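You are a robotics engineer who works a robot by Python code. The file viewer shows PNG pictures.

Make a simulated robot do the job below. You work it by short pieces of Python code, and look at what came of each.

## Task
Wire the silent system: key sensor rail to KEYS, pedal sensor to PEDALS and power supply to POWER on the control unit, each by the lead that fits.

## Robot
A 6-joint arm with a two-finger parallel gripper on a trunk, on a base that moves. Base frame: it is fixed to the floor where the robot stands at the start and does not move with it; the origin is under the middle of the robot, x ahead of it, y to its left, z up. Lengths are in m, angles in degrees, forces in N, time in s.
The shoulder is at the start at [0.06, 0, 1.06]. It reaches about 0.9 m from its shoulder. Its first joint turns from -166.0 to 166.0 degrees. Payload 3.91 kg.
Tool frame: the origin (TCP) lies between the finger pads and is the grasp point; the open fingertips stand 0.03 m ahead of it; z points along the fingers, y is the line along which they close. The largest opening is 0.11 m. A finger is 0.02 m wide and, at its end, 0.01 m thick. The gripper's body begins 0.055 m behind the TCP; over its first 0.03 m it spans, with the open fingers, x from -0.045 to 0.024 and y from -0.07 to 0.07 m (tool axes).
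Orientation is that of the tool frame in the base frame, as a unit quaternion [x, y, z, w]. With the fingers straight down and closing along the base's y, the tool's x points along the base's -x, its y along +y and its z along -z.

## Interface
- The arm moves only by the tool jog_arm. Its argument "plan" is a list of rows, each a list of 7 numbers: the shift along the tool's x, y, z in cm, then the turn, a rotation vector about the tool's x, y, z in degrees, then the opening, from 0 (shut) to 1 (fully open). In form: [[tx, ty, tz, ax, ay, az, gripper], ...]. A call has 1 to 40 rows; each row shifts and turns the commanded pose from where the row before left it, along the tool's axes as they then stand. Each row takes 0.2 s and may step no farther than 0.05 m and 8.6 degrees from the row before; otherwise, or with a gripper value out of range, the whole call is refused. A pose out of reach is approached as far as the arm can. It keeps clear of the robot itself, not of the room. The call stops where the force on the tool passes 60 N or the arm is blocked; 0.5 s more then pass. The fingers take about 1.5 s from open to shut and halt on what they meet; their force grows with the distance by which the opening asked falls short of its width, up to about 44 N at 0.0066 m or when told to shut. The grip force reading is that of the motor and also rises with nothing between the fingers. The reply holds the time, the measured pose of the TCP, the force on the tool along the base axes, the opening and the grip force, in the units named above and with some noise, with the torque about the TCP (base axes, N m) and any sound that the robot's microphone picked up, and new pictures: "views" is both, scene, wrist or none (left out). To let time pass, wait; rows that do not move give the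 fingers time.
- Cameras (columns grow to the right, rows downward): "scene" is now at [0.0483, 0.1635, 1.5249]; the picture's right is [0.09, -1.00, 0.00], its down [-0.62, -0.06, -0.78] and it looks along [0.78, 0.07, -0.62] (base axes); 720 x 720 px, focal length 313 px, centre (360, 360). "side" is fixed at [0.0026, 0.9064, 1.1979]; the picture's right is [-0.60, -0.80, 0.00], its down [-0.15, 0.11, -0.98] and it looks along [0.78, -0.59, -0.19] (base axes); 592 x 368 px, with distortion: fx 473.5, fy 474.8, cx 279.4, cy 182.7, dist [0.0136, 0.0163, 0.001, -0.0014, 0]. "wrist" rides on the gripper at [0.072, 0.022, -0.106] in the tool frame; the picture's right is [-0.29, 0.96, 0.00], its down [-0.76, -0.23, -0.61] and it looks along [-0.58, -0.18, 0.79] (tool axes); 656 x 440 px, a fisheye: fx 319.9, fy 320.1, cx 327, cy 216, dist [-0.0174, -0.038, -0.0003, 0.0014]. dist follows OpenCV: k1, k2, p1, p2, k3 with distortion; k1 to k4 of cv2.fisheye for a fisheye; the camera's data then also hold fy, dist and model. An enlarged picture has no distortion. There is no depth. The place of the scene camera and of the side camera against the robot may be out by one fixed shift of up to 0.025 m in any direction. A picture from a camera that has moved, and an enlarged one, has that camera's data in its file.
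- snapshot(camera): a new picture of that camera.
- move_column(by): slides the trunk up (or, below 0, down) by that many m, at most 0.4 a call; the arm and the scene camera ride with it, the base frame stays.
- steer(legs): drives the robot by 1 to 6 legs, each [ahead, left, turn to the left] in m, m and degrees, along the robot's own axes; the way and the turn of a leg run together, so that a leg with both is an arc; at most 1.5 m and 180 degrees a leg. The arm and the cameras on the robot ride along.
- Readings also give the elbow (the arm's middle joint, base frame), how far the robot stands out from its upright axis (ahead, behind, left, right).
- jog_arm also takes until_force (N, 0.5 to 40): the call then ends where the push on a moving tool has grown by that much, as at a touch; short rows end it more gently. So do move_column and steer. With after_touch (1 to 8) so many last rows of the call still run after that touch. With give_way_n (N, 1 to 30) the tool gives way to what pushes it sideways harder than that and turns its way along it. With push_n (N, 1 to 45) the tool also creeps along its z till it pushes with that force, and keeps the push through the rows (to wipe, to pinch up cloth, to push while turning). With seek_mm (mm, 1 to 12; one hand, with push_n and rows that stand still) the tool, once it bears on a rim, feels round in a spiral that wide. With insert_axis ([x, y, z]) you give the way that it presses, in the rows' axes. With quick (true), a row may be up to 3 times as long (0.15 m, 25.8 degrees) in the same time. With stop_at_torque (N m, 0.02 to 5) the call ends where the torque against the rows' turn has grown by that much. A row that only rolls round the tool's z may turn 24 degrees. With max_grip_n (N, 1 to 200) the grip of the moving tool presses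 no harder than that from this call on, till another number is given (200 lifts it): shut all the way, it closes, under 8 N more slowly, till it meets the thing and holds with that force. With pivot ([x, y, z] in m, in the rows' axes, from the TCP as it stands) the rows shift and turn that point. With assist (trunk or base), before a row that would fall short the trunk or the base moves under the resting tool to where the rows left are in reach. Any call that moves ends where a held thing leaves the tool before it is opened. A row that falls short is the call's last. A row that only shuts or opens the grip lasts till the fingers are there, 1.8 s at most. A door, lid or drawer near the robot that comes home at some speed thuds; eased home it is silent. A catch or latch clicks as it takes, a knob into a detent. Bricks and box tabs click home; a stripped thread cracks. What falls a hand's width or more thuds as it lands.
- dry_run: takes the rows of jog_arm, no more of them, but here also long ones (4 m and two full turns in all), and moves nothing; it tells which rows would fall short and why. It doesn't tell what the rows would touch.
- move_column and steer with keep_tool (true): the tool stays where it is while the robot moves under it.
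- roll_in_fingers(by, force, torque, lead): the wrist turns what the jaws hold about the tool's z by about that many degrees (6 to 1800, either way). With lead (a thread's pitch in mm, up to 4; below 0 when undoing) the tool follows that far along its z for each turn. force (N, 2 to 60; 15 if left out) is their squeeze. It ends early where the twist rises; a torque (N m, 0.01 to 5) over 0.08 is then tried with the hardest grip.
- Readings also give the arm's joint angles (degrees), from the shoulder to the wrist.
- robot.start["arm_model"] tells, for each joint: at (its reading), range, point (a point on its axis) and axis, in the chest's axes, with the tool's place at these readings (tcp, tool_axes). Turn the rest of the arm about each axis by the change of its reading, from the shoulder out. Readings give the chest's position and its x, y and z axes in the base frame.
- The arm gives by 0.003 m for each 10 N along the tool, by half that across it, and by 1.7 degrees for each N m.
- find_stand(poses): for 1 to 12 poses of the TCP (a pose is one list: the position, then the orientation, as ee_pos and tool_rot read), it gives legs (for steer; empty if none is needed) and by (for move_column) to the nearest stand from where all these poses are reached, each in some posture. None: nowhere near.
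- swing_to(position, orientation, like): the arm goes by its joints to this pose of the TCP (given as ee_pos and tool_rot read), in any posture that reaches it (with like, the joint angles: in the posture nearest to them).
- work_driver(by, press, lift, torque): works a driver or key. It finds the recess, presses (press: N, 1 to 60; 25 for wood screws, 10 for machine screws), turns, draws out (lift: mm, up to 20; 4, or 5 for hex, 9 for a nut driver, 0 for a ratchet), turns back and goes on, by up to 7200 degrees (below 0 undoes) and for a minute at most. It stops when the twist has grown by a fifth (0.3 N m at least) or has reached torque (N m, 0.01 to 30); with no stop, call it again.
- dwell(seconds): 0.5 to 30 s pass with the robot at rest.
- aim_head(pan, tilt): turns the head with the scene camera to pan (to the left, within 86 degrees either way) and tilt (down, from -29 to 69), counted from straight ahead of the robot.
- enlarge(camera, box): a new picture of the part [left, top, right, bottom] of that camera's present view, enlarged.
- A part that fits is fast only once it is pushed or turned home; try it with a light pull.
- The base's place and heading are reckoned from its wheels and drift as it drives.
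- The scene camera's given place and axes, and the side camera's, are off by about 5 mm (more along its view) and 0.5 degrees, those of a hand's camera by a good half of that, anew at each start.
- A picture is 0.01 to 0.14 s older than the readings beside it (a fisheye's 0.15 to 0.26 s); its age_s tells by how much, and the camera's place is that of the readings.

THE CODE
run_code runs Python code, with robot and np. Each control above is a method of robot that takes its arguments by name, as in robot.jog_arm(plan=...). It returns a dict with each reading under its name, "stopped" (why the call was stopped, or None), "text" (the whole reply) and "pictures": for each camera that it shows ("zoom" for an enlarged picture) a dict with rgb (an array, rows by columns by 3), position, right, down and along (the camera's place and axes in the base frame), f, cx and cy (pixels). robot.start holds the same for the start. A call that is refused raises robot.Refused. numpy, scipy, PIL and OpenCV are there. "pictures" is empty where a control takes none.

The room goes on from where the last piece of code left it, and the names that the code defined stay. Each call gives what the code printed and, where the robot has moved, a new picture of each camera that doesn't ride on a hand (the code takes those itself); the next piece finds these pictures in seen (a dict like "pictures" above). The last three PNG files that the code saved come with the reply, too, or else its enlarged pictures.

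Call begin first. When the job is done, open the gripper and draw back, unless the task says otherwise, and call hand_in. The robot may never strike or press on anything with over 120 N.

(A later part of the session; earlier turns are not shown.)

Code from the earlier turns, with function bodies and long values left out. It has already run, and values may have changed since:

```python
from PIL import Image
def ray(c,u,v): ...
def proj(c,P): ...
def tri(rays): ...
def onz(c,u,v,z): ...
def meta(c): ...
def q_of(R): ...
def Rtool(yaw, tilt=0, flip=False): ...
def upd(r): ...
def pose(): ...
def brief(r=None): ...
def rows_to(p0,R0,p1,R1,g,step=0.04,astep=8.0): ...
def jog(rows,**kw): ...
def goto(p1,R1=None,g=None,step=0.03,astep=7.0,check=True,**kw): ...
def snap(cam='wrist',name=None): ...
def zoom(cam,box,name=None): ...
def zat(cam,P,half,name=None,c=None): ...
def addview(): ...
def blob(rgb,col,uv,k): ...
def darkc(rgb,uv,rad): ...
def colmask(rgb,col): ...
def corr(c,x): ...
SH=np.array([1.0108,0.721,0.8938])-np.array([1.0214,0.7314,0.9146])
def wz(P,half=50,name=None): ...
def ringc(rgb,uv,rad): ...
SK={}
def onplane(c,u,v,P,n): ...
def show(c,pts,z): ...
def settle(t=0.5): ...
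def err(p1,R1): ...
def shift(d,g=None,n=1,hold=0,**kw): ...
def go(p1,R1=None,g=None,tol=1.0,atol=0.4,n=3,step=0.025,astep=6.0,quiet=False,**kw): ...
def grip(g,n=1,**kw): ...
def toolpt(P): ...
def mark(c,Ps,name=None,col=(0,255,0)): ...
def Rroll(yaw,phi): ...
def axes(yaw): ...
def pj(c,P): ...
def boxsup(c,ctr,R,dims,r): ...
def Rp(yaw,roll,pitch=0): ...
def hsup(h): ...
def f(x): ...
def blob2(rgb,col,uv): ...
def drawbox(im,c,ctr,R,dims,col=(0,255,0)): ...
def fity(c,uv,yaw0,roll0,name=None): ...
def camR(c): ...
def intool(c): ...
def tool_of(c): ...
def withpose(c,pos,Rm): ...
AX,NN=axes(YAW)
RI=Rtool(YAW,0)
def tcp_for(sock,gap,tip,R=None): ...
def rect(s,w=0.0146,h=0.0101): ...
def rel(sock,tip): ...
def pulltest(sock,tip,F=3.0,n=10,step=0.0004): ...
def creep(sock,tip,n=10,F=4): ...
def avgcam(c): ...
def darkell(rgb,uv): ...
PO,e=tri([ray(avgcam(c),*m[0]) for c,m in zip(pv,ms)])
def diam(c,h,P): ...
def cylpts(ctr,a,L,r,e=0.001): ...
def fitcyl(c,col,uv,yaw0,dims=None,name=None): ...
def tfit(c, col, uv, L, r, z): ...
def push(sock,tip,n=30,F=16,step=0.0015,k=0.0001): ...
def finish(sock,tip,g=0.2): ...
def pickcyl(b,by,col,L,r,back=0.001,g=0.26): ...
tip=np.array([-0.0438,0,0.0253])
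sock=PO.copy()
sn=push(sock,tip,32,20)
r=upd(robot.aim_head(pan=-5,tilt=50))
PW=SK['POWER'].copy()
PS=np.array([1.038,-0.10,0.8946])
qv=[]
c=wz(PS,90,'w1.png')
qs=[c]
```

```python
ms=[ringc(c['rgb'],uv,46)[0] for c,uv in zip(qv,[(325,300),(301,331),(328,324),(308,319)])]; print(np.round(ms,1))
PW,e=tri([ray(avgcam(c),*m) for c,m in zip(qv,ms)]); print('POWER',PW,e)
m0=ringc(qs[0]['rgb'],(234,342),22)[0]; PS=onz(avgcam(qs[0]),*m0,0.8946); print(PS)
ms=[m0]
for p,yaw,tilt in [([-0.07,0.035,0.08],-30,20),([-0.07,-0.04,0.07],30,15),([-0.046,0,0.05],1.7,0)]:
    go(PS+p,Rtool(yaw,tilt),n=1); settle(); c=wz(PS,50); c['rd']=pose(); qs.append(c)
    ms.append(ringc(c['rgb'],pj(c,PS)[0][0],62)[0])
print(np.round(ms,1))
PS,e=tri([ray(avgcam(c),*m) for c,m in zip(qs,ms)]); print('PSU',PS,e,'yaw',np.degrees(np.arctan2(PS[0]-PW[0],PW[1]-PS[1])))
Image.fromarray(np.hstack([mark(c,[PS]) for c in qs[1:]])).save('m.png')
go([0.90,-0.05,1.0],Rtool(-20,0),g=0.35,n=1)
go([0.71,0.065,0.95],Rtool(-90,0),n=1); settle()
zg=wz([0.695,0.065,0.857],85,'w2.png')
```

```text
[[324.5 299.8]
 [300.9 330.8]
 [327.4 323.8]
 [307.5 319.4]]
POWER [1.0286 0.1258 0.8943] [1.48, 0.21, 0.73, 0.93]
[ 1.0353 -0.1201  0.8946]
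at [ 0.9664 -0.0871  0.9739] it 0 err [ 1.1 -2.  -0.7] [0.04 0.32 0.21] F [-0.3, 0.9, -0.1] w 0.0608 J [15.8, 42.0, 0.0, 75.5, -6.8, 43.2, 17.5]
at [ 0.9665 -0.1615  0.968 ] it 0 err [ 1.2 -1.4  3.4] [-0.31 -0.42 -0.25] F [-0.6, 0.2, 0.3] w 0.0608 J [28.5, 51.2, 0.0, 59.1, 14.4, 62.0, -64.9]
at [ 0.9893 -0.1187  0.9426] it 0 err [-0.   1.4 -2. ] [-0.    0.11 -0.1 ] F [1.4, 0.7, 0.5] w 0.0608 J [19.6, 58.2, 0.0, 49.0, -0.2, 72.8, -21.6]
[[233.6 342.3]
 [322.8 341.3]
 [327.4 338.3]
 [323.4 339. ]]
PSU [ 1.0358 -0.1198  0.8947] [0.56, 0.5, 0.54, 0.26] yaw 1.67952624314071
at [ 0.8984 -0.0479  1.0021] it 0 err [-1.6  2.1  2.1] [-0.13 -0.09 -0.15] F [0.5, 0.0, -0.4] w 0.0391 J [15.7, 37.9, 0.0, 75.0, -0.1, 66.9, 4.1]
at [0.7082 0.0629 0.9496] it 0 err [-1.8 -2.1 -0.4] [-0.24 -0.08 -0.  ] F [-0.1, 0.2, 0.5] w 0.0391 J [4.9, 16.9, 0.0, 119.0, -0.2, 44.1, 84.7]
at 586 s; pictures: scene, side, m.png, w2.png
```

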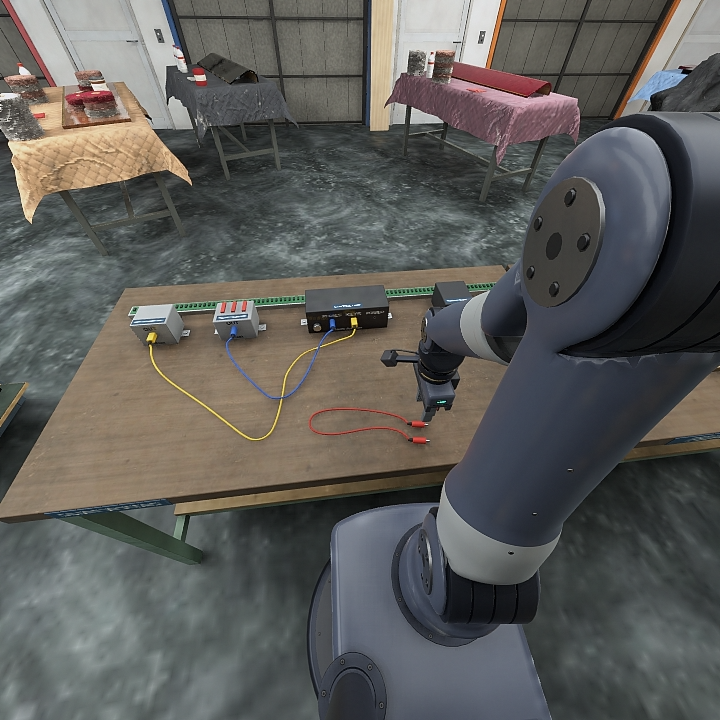

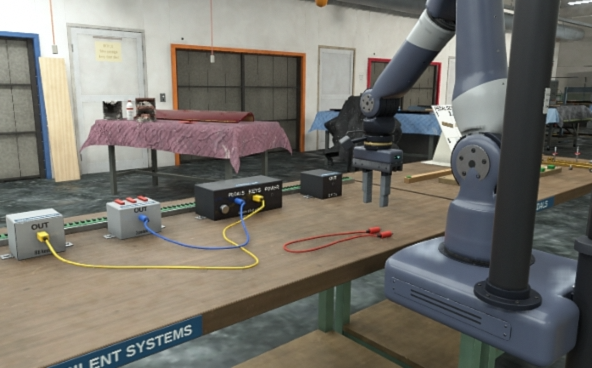

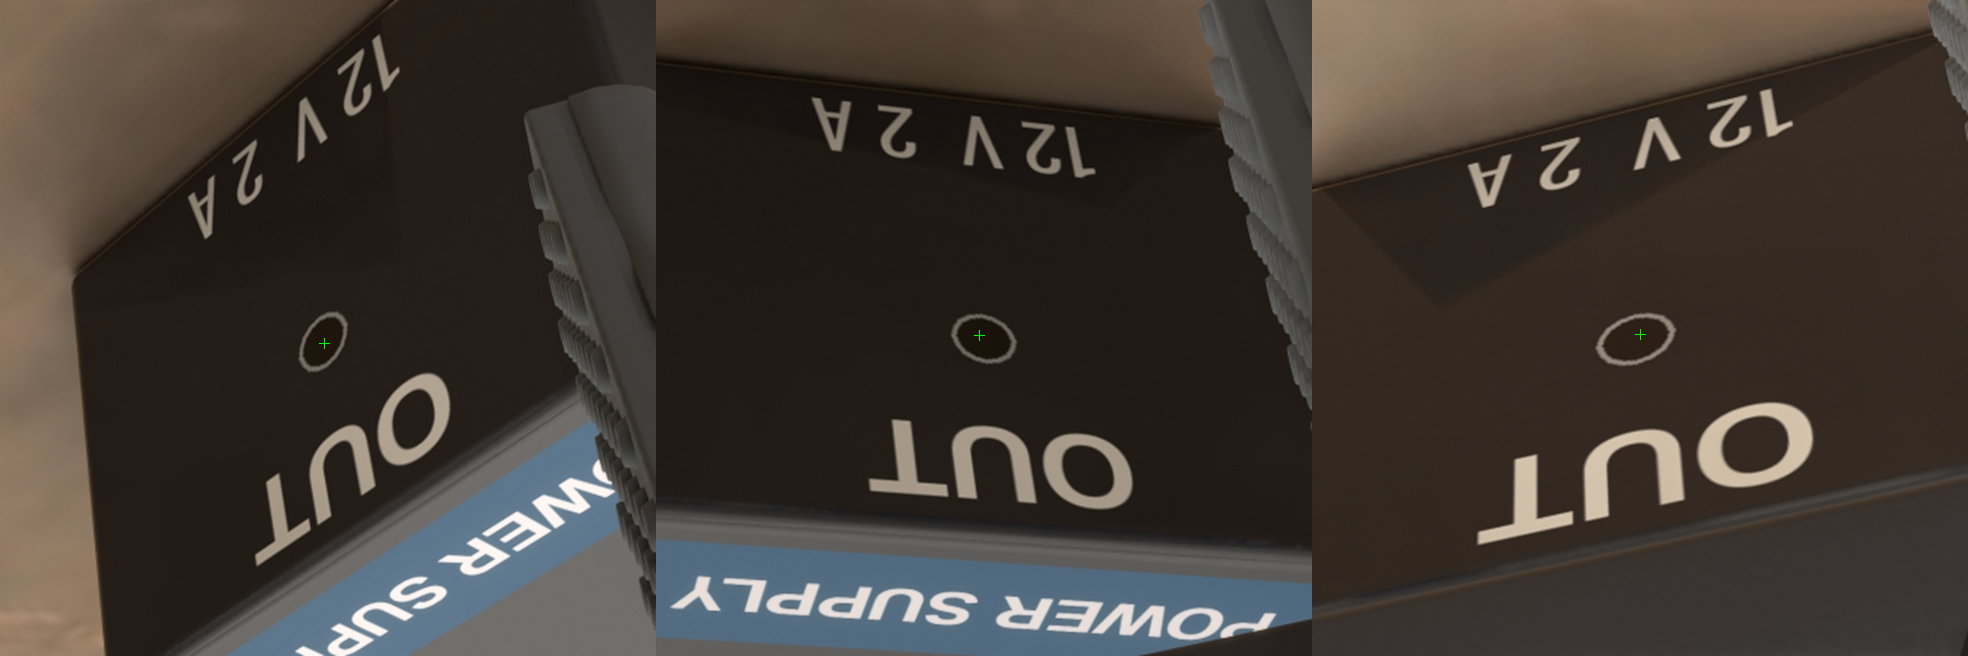

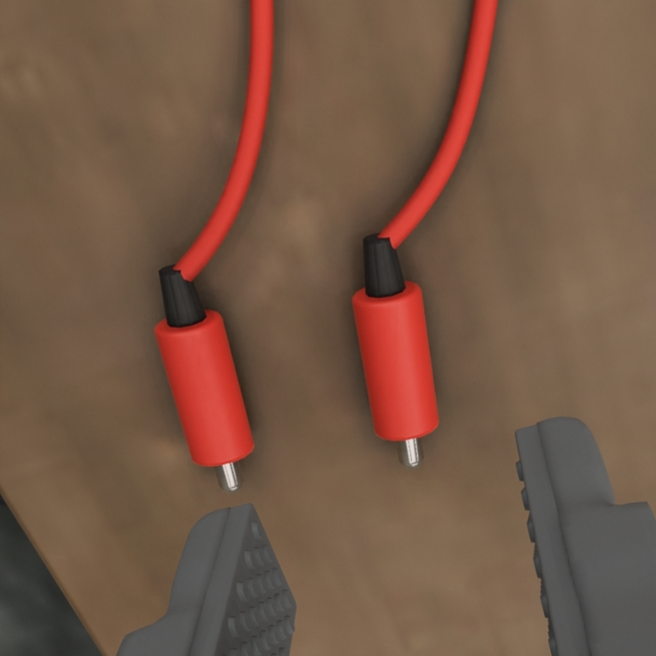

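```python
r1,ry1,RL,RR=fitcyl(zg,'r',(395,365),-95); r2,ry2,RL2,RR2=fitcyl(zg,'r',(205,390),-92)
ax,nn=axes(ry1); tp=onz(zg,412,464,r1[2]); print('tip',(tp-r1)@ax,(tp-r1)@nn)
RL=(RL+RL2)/2; RR=(RR+RR2)/2; RT=(tp-r1)@ax
bx,zp,pg=pickcyl(r1,ry1,'r',RL,RR,back=0.002)
tip=np.array([bx-RT,0,zp]); print(tip,pg)
settle()
zs=zat('side',toolpt([-0.005,0,0.02])-SH,24)
P=np.array([toolpt(q) for q in [tip,[bx-RL/2,0,zp],[bx+RL/2,0,zp],[-0.01,-0.016,0.03],[0.01,-0.016,0.03]]])-SH
print(pj(zs,P)[0]); mark(zs,P,'s0.png')
```

```text
cyl [0.7061 0.0639 0.8569] yaw -98.3 L 0.0287 r 0.0069 rms 0.68
cyl [0.6672 0.0696 0.8569] yaw -98.4 L 0.0287 r 0.0069 rms 0.67
tip 0.022462866530413402 -8.661875693410543e-05
at [0.7059 0.0632 0.9061] it 1 err [-0.2 -0.7  1.1] [ 0.09  0.07 -0.2 ] F [-0.7, 0.1, 0.0] w 0.0288 J [4.9, 24.3, 0.0, 121.1, 0.2, 34.6, 92.8]
cyl [0.7067 0.0641 0.8569] yaw -98.4 L 0.0287 r 0.0069 rms 1.08
at [0.7063 0.0669 0.8848] it 2 err [-0.4  0.9  0.8] [ 0.09  0.07 -0.09] F [-0.7, 0.3, 0.5] w 0.0288 J [4.3, 28.2, 0.0, 121.6, 0.3, 30.3, 93.4]
STOPPED stopped in row 8: the force on the tool changed by as much as was asked; the commanded pose now lies on the row's line, as far along as the tool got
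[0.7079, 0.0667, 0.8813]
grip 0.0125 14.7 [0.0, 0.2, 0.1] [0.7073, 0.0661, 0.8803]
grip 0.0119 43.6 [0.2, -0.7, 0.8] [0.7071, 0.066, 0.8802]
at [0.7051 0.0668 0.9218] it 0 err [-2.   0.8  1.6] [0. 0. 0.] F [-1.4, -0.1, 0.2] w 0.0119 J [4.5, 21.5, 0.0, 120.6, 0.6, 37.9, 92.6]
body centre x [-0.0023] [-2.9302  3.505 ]
[-0.0248  0.      0.0244] [0.7071 0.066  0.8802]
[[342.7222 189.9118]
 [322.1011 193.0826]
 [247.673  204.5273]
 [340.2891 226.0706]
 [288.1031 234.4102]]
at 600 s; pictures: scene, side, w0.png, w1.png, s0.png
```

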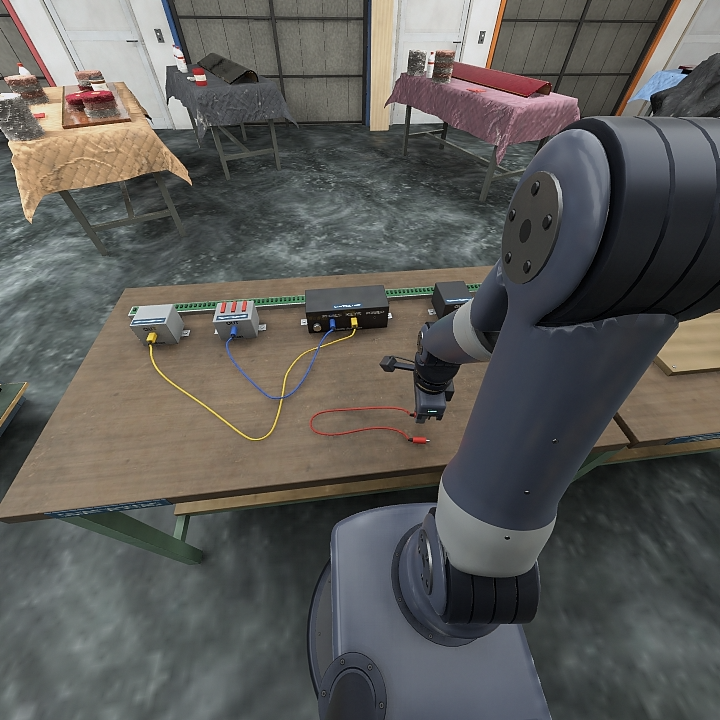

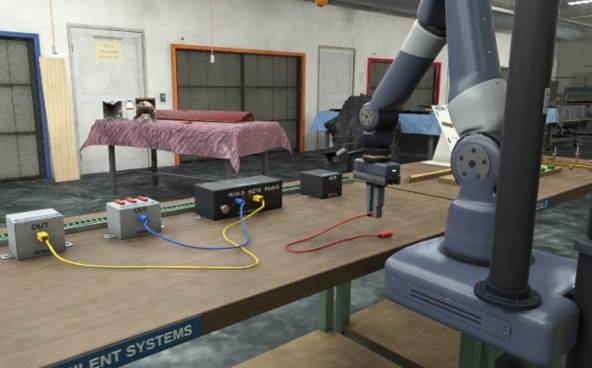

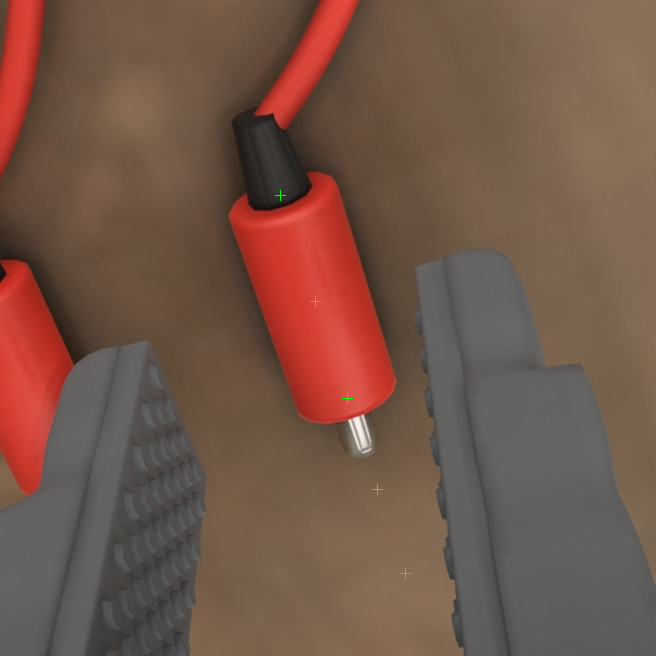

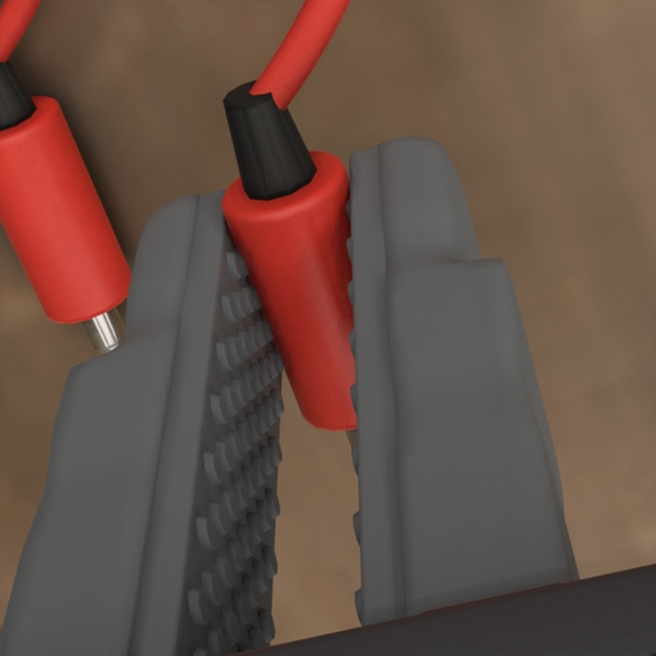

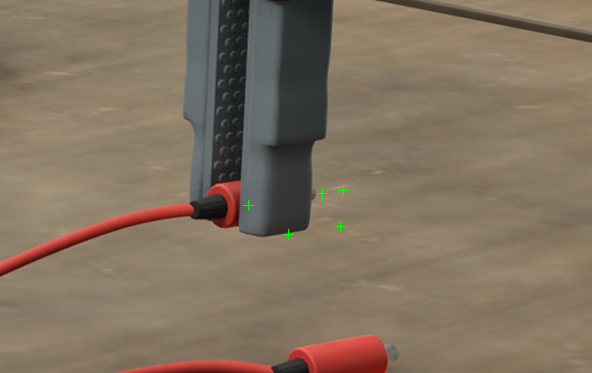

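```python
tip=np.array([-0.0255,0,0.0240]); sock=PW.copy(); sock[2]=0.8946
go([0.82,0.10,0.96],Rtool(-40,0),n=1,step=0.012,astep=4)
go([0.92,0.12,0.94],RI,n=1,step=0.012,astep=4)
go(tcp_for(sock,0.025,tip),RI,n=1,step=0.01,astep=4)
go(tcp_for(sock,0.007,tip),RI,n=3,step=0.006,tol=0.8); settle()
zk2=wz(toolpt([-0.025,0,0.025]),50); mark(zk2,[sock+NN*0.004*np.cos(a)+np.array([0,0,0.004*np.sin(a)]) for a in np.arange(4)*np.pi/2],'w1.png')
creep(sock,tip,6)
wz(toolpt([-0.02,0,0.025]),45,'w2.png')
zat('scene',sock-SH,22,'a.png')
```

```text
at [0.8234 0.1001 0.9593] it 0 err [ 3.4  0.1 -0.7] [-0.08 -0.22 -0.13] F [0.8, 0.9, 0.4] w 0.0119 J [-1.8, 29.5, 0.0, 97.7, 0.0, 52.5, 41.4]
at [0.9197 0.1182 0.9378] it 0 err [-0.3 -1.8 -2.2] [-0.11 -0.12  0.02] F [-1.1, 0.2, -0.5] w 0.0119 J [-3.6, 43.5, 0.0, 77.9, 0.0, 58.4, 1.5]
at [0.9771 0.1256 0.9206] it 0 err [-1.   1.3  2. ] [-0.01  0.34  0.02] F [0.5, 0.3, 0.2] w 0.0119 J [-4.1, 52.9, 0.0, 63.7, 0.0, 63.8, 1.9]
at [0.9977 0.1239 0.9175] it 2 err [ 1.6 -0.9 -1.1] [-0.    0.11  0.13] F [0.4, 0.6, -0.1] w 0.0119 J [-3.9, 55.8, 0.0, 58.4, -0.1, 65.8, 1.7]
[-3.4 -1.  -1.5] [-0.13, 0.02, -0.43] None None
[-1.8 -1.8  0.8] [0.05, 0.11, -0.22] None None
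[-1.5  0.7 -2.2] [0.01, -0.32, -0.37] None None
[ 0.5  0.  -1.6] [-0.84, 0.31, 0.3] None None
[ 2.4  0.3 -0.9] [-3.81, -1.18, 0.96] None None
at 617 s; pictures: scene, side, w1.png, w2.png, a.png
```

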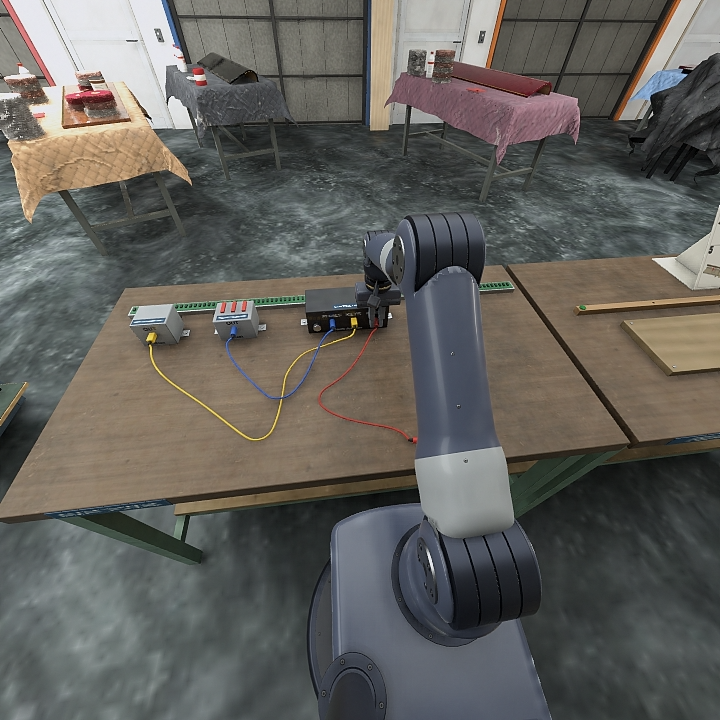

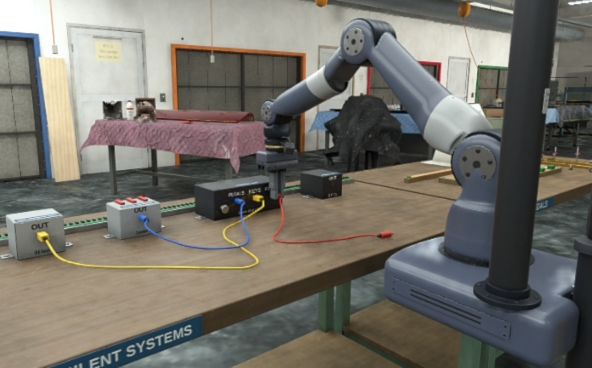

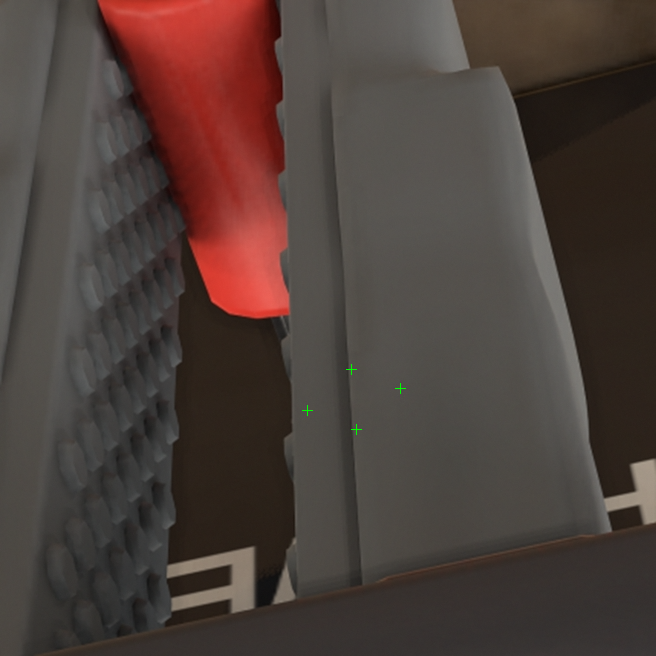

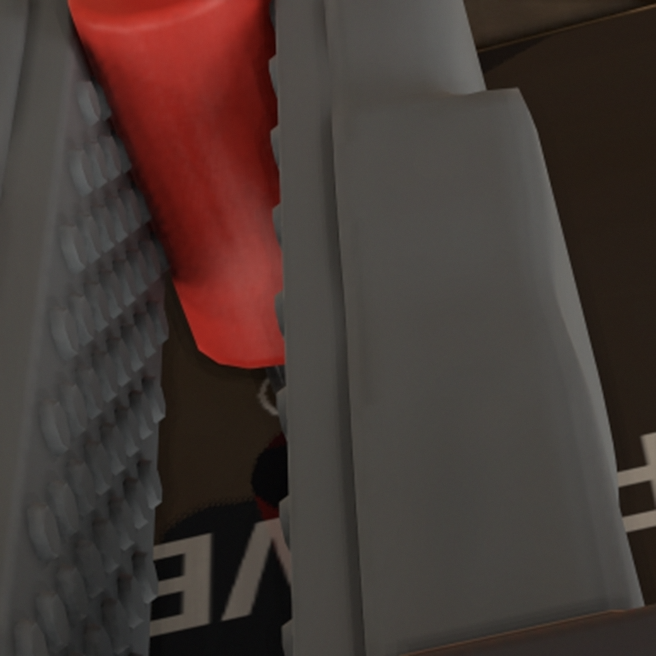

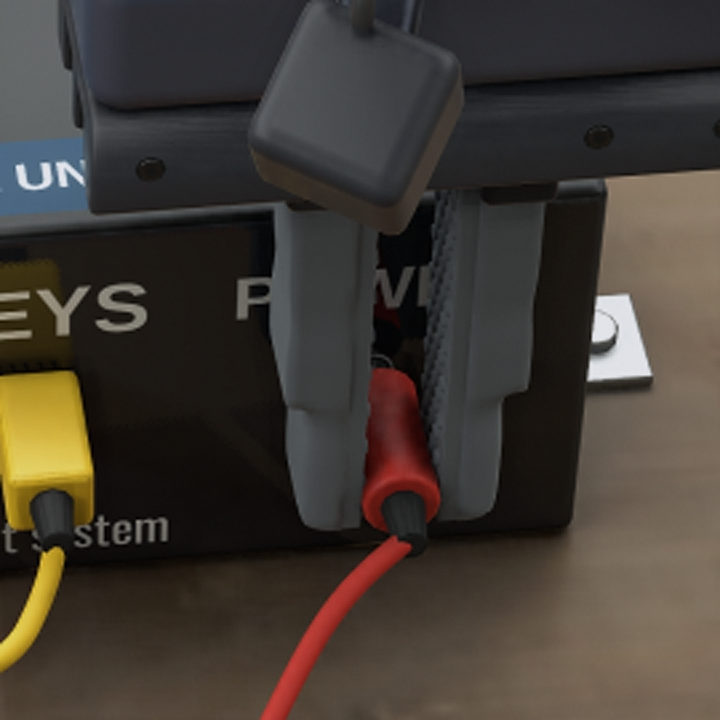

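```python
sn=push(sock,tip,16,18,step=0.001); print(sn)
if sn:
    finish(sock,tip)
    zat('side',sock-SH,24,'s1.png')
else: wz(toolpt([-0.02,0,0.025]),45,'w2.png')
```

```text
[ 2.9  0.3 -0.9] [-3.87 -0.94  1.53] [-0.03, 0.07, -0.02] None None
[ 4.1 -1.1 -0.3] [-5.76 -2.21  2.62] [0.0, 0.06, -0.03] None None
[ 4.6 -1.1 -0.2] [-6.92 -0.4   1.02] [-0.01, 0.15, 0.01] None None
[ 4.9 -0.3  1.2] [-8.33 -0.69  1.27] [0.0, 0.15, -0.03] None None
[ 4.1 -0.9 -0.6] [-9.55 -0.18  1.34] [0.0, 0.23, 0.03] None None
[ 4.2 -0.9 -0.6] [-9.47 -0.38  1.06] [0.02, 0.18, -0.02] None None
[5.5 0.  0.5] [-11.67  -0.24   1.45] [0.0, 0.23, -0.04] None None
[ 7.8  1.  -0.6] [-8.48 -1.67  0.52] [-0.02, 0.2, -0.01] None None
[10.7 -0.3  0.3] [-8.91 -0.47  0.83] [-0.01, 0.18, -0.03] None snap
[10.9 -0.2  0.4] [-8.43 -0.32 -1.07] [0.02, 0.22, 0.02] None None
[ 9.8 -0.3 -0.8] [-11.42   1.63  -0.94] [0.03, 0.21, 0.03] None None
[ 9.9 -0.3 -0.9] [-14.85   0.14  -0.22] [0.03, 0.27, 0.06] None None
[ 9.9 -0.3 -0.8] [-17.56  -1.38  -1.87] [0.0, 0.31, -0.03] None None
True
[ 9.8 -0.3 -0.8] [-14.7   -0.4    0.17] None
[ 9.9 -0.3 -0.8] [-12.24  -1.95  -0.7 ] None
[ 9.8 -0.4 -0.8] [-9.62 -0.3  -0.9 ] None
[ 9.8 -0.3 -0.8] [-7.75 -0.11  0.9 ] None
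[ 9.8 -0.3 -0.8] [-7.7  -0.4   0.38] None
[ 9.9 -0.4 -0.8] [-5.59 -0.51  0.41] None
[ 9.9 -0.3 -0.7] [-2.71 -1.15  0.27] None
[ 9.8 -0.2 -0.7] [-0.34  1.12 -0.04] None
[ 9.9 -0.3 -0.7] [ 0.72  1.27 -0.78] None
[ 9.9 -0.3 -0.7] [ 3.86 -0.73 -3.05] None
holds True
grip 0.0219 0.0 [-0.4, 1.1, 0.7] [1.0133, 0.1261, 0.9201]
at [1.0109 0.1246 0.9486] it 0 err [ 2.6 -1.4 -1.5] [0. 0. 0.] F [-0.2, 0.6, 0.6] w 0.0219 J [-3.8, 55.3, 0.0, 53.6, 0.1, 71.1, 1.7]
at [0.9693 0.1224 0.9708] it 0 err [-4.3 -1.8  1.2] [ 0.11  0.   -0.1 ] F [0.3, -0.6, 0.1] w 0.0552 J [-3.8, 47.6, 0.0, 63.9, 0.1, 68.4, 1.7]
at 640 s; pictures: scene, side, w1.png, s1.png
```

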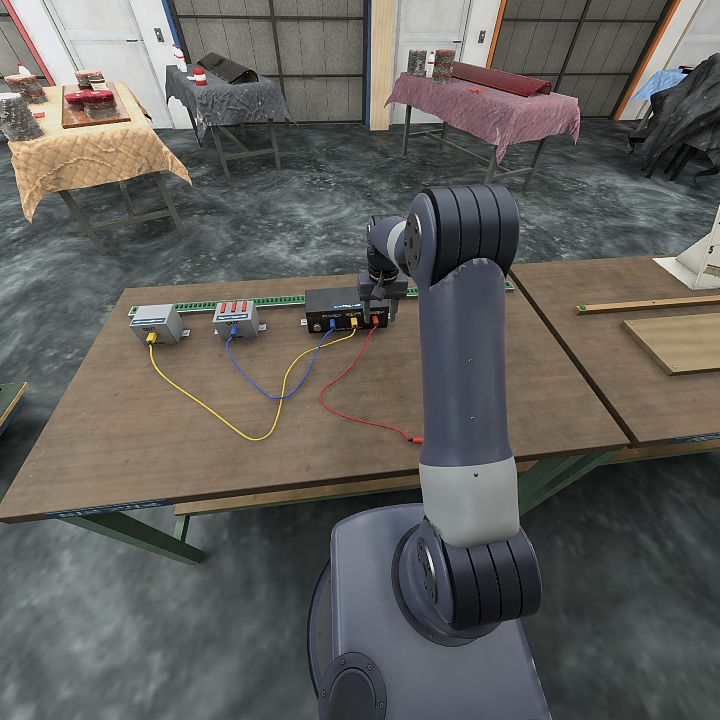

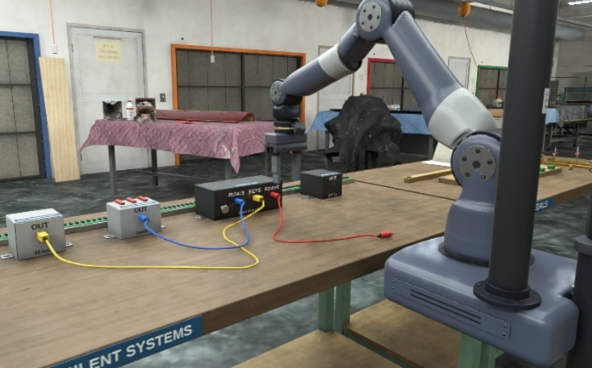

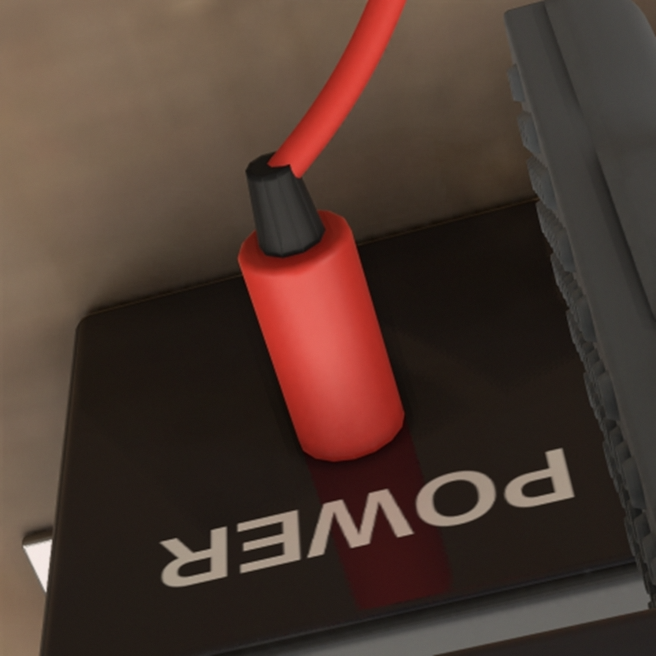

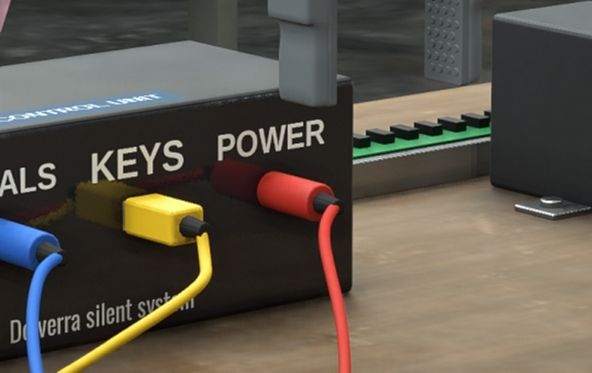

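```python
go([0.88,0.10,1.0],Rtool(-20,0),g=0.35,n=1)
go([0.67,0.07,0.95],Rtool(-97,0),n=1); settle()
zg=wz(r2,75); r2,ry2,_,_=fitcyl(zg,'r',pj(zg,r2)[0][0],-97,dims=(RL,RR),name='w2.png')
bx,zp,pg=pickcyl(r2,ry2,'r',RL,RR,back=0.002)
tip=np.array([bx-RT-0.0005,0,0.0242]); print(tip,pg)
settle()
zs=zat('side',toolpt([-0.005,0,0.02])-SH,24)
P=np.array([toolpt(q) for q in [tip,[bx-RL/2,0,zp],[bx+RL/2,0,zp],[-0.01,-0.016,0.03],[0.01,-0.016,0.03]]])-SH
print(pj(zs,P)[0]); mark(zs,P,'s0.png')
```

```text
at [0.8817 0.1018 0.9999] it 0 err [ 1.7  1.8 -0.1] [-0.08 -0.45  0.08] F [-0.5, 0.9, -0.2] w 0.039 J [-2.0, 32.9, 0.0, 83.4, -0.1, 63.3, 21.5]
at [0.6692 0.0703 0.9521] it 0 err [-0.8  0.3  2.1] [-0.31  0.18  0.03] F [0.7, -1.1, 0.2] w 0.039 J [3.8, 11.5, 0.0, 125.4, -0.3, 43.2, 93.0]
cyl [0.6687 0.0701 0.8569] yaw -98.4 L 0.0287 r 0.0069 rms 0.78
at [0.6682 0.0692 0.9056] it 1 err [-0.5 -0.9  0.6] [ 0.35  0.3  -0.15] F [-0.3, -0.5, 0.3] w 0.0288 J [4.5, 20.4, 0.0, 127.7, 0.4, 32.1, 93.2]
cyl [0.6667 0.0716 0.8569] yaw -98.4 L 0.0287 r 0.0069 rms 0.97
at [0.6683 0.0717 0.8834] it 2 err [ 0.3 -1.1 -0.6] [ 0.06 -0.25 -0.11] F [0.8, 0.6, -0.2] w 0.0288 J [3.7, 24.9, 0.0, 128.8, 0.3, 26.1, 94.1]
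STOPPED stopped in row 7: the force on the tool changed by as much as was asked; the commanded pose now lies on the row's line, as far along as the tool got
[0.668, 0.0738, 0.8802]
grip 0.0126 14.0 [-0.7, -1.1, 0.7] [0.6669, 0.0724, 0.8816]
grip 0.0121 42.7 [0.4, 0.3, 0.8] [0.6689, 0.0722, 0.8809]
at [0.6675 0.074  0.9208] it 0 err [-1.4  1.8 -0.1] [0. 0. 0.] F [0.0, -0.6, -0.6] w 0.0121 J [3.2, 17.0, 0.0, 127.5, -0.2, 35.5, 94.9]
body centre x [-0.0029] [-4.1622  4.9777]
[-0.0258  0.      0.0242] [0.6689 0.0722 0.8809]
[[352.3604 190.0027]
 [329.9099 194.3493]
 [253.6595 207.0659]
 [348.0776 229.2274]
 [294.577  238.4881]]
at 659 s; pictures: scene, side, w0.png, w1.png, s0.png
```

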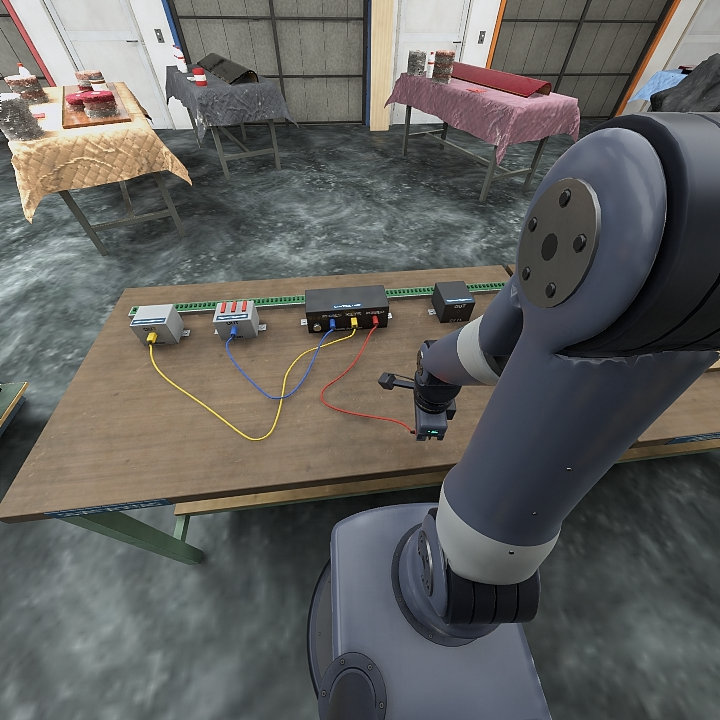

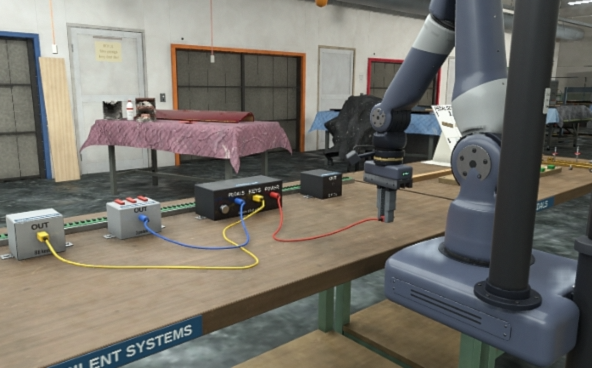

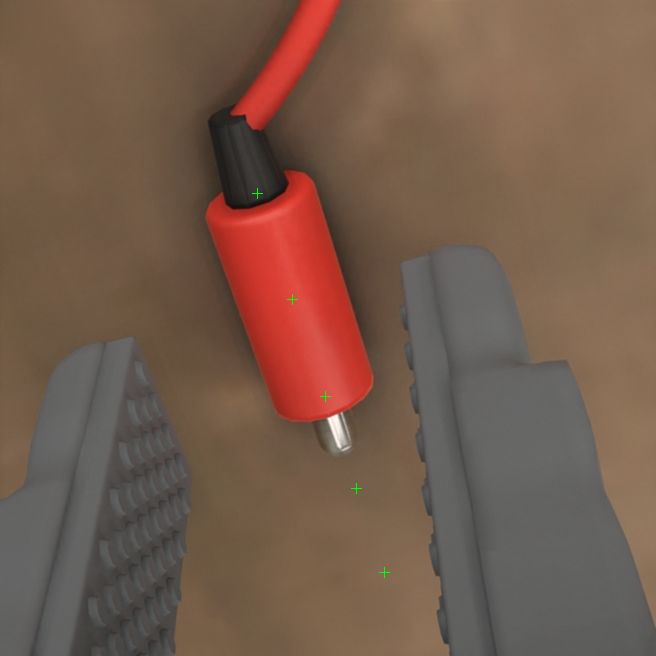

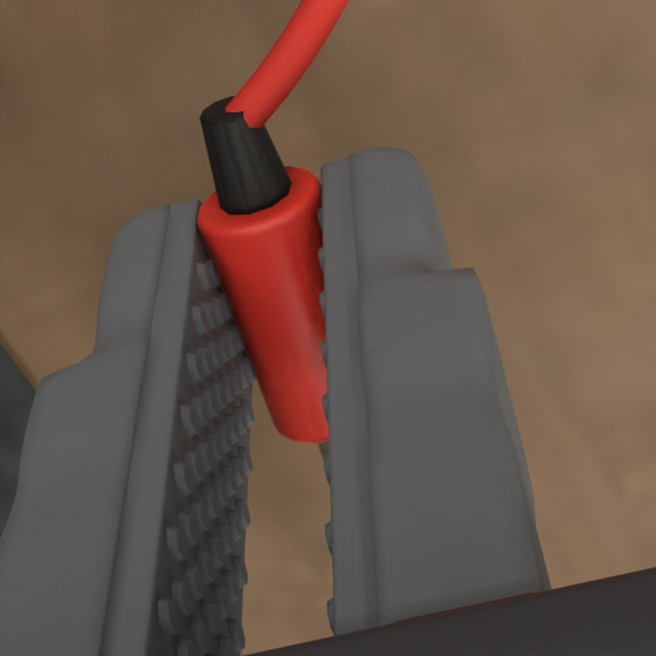

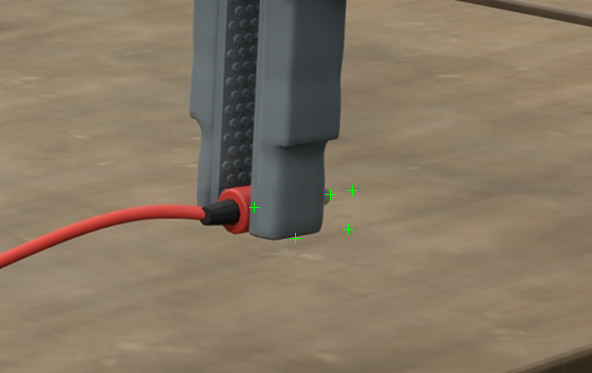

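```python
tip=np.array([-0.026,0,0.0246]); sock=PS.copy(); sock[2]=0.8946
go([0.80,-0.02,0.96],Rtool(-50,0),n=1,step=0.012,astep=4)
go([0.93,-0.10,0.94],RI,n=1,step=0.012,astep=4)
go(tcp_for(sock,0.025,tip),RI,n=1,step=0.01,astep=4)
go(tcp_for(sock,0.007,tip),RI,n=3,step=0.006,tol=0.8); settle()
creep(sock,tip,6)
wz(toolpt([-0.02,0,0.025]),45,'w2.png')
zat('scene',sock-SH,22,'a.png')
```

```text
at [ 0.8015 -0.0202  0.9603] it 0 err [ 1.5 -0.2  0.3] [-0.15 -0.06  0.1 ] F [0.1, 0.1, -1.3] w 0.0121 J [15.6, 28.7, 0.0, 98.8, -0.1, 52.4, 33.8]
at [ 0.9285 -0.1017  0.9393] it 0 err [-1.5 -1.7 -0.7] [ 0.23  0.   -0.21] F [0.2, 0.1, -1.4] w 0.0121 J [20.3, 49.1, 0.0, 67.3, 0.4, 63.6, -22.5]
at [ 0.9884 -0.1179  0.9209] it 0 err [3.6 3.4 1.7] [ 0.35 -0.11  0.36] F [0.8, 1.1, -0.3] w 0.0121 J [19.8, 59.6, 0.0, 50.5, 0.4, 69.8, -22.5]
at [ 1.0029 -0.1209  0.9195] it 2 err [ 0.1 -0.1  0.3] [-0.11 -0.23  0.36] F [-0.1, -0.4, -1.1] w 0.0121 J [19.5, 62.1, 0.0, 45.9, -0.1, 71.6, -22.0]
[-4.  -1.3 -0.2] [-0.38, 0.0, -0.07] None None
[-3.1 -1.6  1. ] [-0.05, -0.15, -0.25] None None
[-1.3 -1.9 -0.5] [-0.06, -0.11, -0.18] None None
STOPPED stopped in row 3: the force on the tool changed by as much as was asked; the commanded pose now lies on the row's line, as far along as the tool got
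[-1.7  0.5 -0.1] [-0.1, 0.3, 0.9] stop None
at 675 s; pictures: scene, side, w2.png, a.png
```

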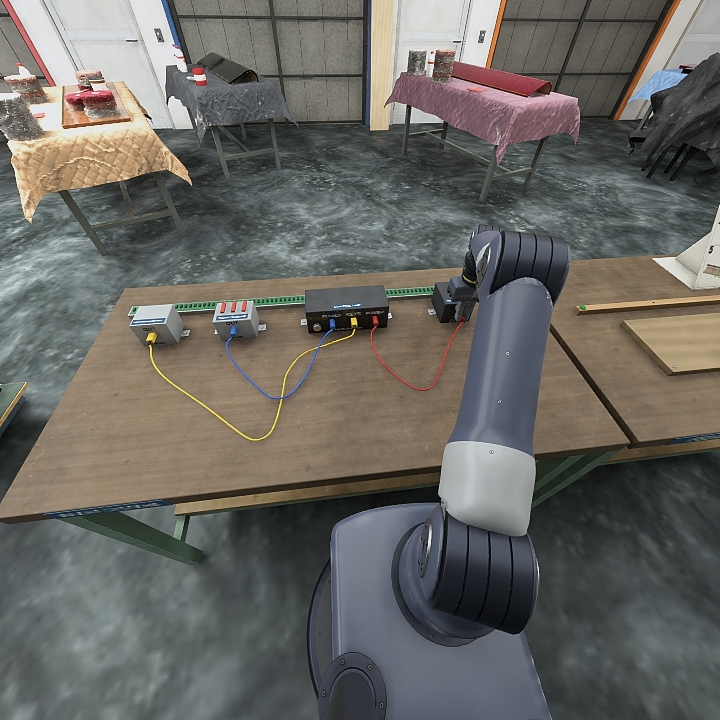

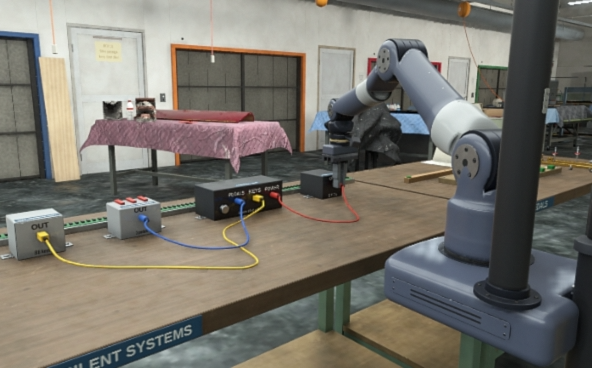

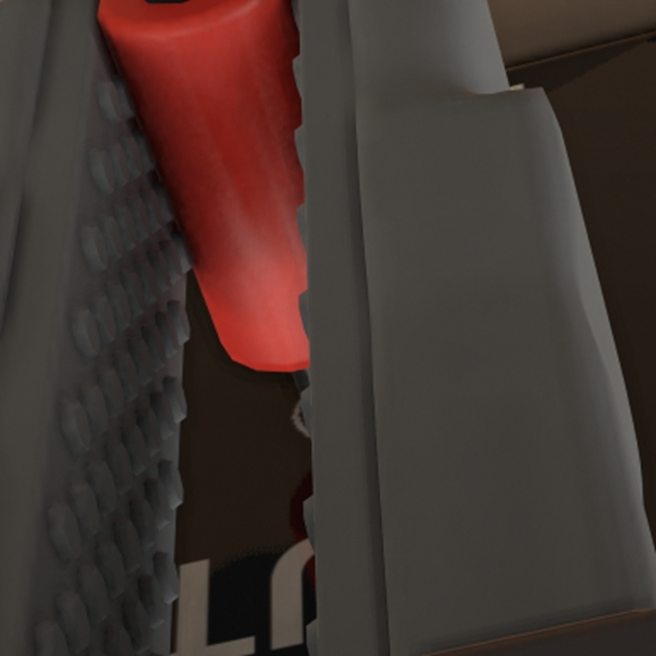

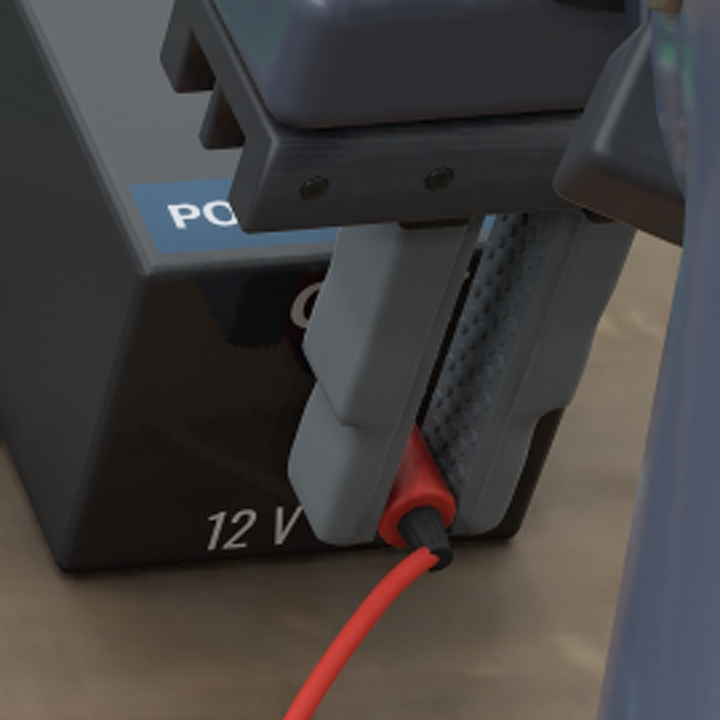

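```python
sn=push(sock,tip,20,16,step=0.001); print(sn)
if sn:
    finish(sock,tip)
    zat('side',sock-SH,24,'s1.png')
else: wz(toolpt([-0.02,0,0.025]),45,'w2.png')
```

```text
[-1.7  0.5 -0.1] [-0.31  0.4   0.32] [-0.03, -0.01, 0.0] None None
[ 0.8  0.6 -0.4] [-2.17  0.84 -0.15] [0.04, 0.05, 0.03] None None
[ 2.5  0.4 -0.8] [-3.28  0.46  1.37] [0.03, 0.04, 0.04] None None
[ 2.8  0.6 -0.2] [-4.61  0.79  0.02] [0.01, 0.12, 0.02] None None
[ 3.7  0.6 -0.7] [-5.92  0.83  1.77] [0.04, 0.08, 0.05] None None
[ 4.1  0.7 -0.7] [-7.82  0.08  2.24] [0.0, 0.15, -0.01] None None
[ 4.1  0.8 -0.7] [-7.89 -0.88  0.31] [-0.03, 0.16, -0.04] None None
[ 4.3 -0.3  0.1] [-9.23 -0.75  0.71] [-0.01, 0.16, -0.04] None None
[ 5.2 -0.6  0.7] [-11.42   0.02   2.97] [0.04, 0.21, 0.01] None None
[ 6.1 -0.2  0. ] [-9.12 -0.31  0.95] [-0.05, 0.21, -0.01] None None
[ 7.9  0.4 -0.1] [-9.26  0.07  0.3 ] [-0.02, 0.2, 0.0] None snap
[ 8.4  0.3 -0.1] [-9.14 -0.64  0.13] [-0.03, 0.22, -0.01] None None
[10.1 -0.2 -0.3] [-10.68   0.91   0.34] [0.02, 0.24, 0.03] None None
[10.2 -0.1 -0.3] [-12.19   0.21   0.77] [0.02, 0.26, 0.0] None None
[10.1 -0.1 -0.3] [-15.56  -0.07   1.03] [0.0, 0.28, -0.01] None None
True
[10.1 -0.1 -0.4] [-13.03   0.02   0.7 ] None
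[10.1 -0.1 -0.4] [-12.74  -0.56   0.55] None
[10.2 -0.1 -0.3] [-8.32  0.98  0.26] None
[10.2 -0.1 -0.2] [-5.83 -1.02  0.23] None
[10.1 -0.  -0.3] [-5.73  0.6   0.23] None
[10.1  0.  -0.3] [-5.61  0.82  0.67] None
[10.2 -0.  -0.3] [-3.4   0.57 -0.15] None
[10.2 -0.1 -0.2] [ 0.23 -0.21 -2.85] None
[10.1  0.  -0.2] [ 3.95 -0.69 -3.93] None
holds True
grip 0.0222 0.1 [-0.1, -0.5, 0.1] [1.0204, -0.1188, 0.9207]
at [ 1.0162 -0.1204  0.9498] it 0 err [ 0.8 -1.5 -0.9] [0. 0. 0.] F [0.6, -0.1, 0.3] w 0.0222 J [19.0, 62.2, 0.0, 40.0, -0.1, 77.6, -21.5]
at [ 0.9786 -0.1226  0.9713] it 0 err [-2.2 -1.2  1.7] [-0.11 -0.12  0.36] F [-0.6, -0.3, 0.1] w 0.0551 J [20.3, 54.8, 0.0, 50.6, -0.1, 74.4, -22.8]
at 699 s; pictures: scene, side, w1.png, s1.png
```

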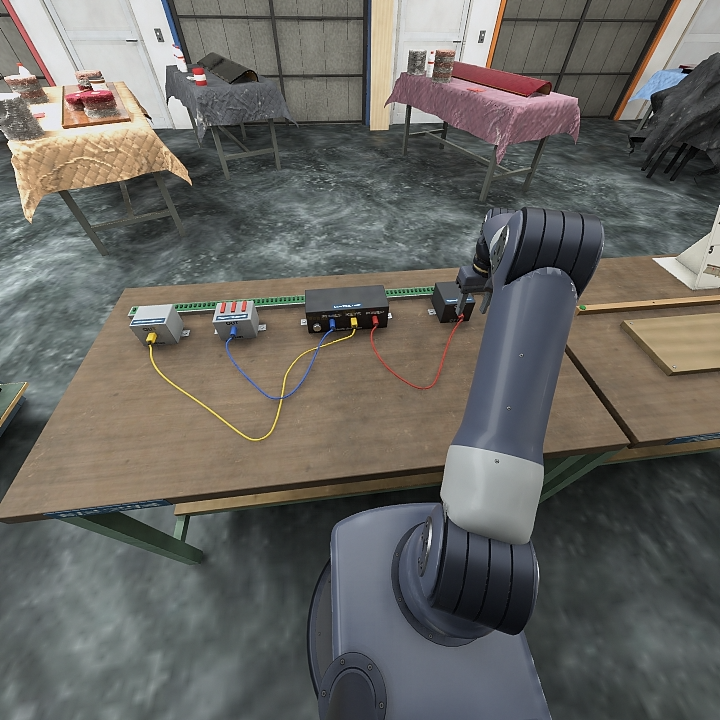

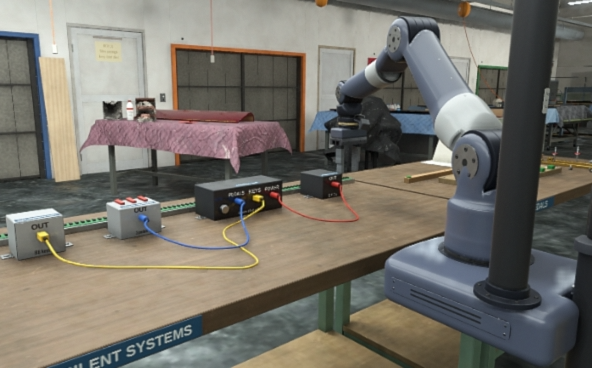

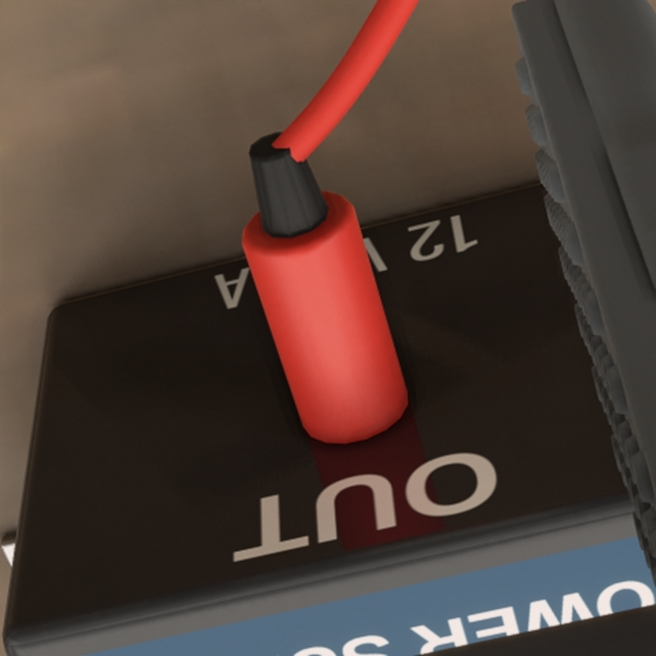

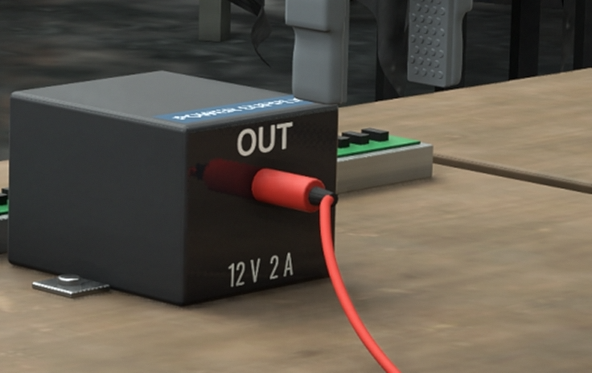

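```python
go([0.93,0.0,1.03],Rtool(-20,0),g=1.0,n=1)
go([0.997,0.20,0.995],Rtool(-88.3,0),n=2); settle()
KS=PW+NN*0.06
zt=wz(KS,45,'w1.png'); print(zt['position'],(zt['position']-KS)@AX)
wz(KS,120,'w2.png')
```

```text
at [0.9295 0.0039 1.0303] it 0 err [-0.5  3.9  0.3] [-0.02 -0.11 -0.51] F [0.3, -0.6, 0.0] w 0.1099 J [9.3, 38.4, 0.0, 68.6, 0.2, 72.9, 10.7]
at [0.9964 0.1975 0.997 ] it 1 err [-0.6 -2.5  2. ] [0.32 0.17 0.08] F [0.1, -0.2, 0.4] w 0.1099 J [-11.0, 51.7, 0.0, 51.7, 0.4, 76.7, 98.6]
[1.0159 0.2738 1.1063] -0.00825754078423978
at 706 s; pictures: scene, side, w1.png, w2.png
```

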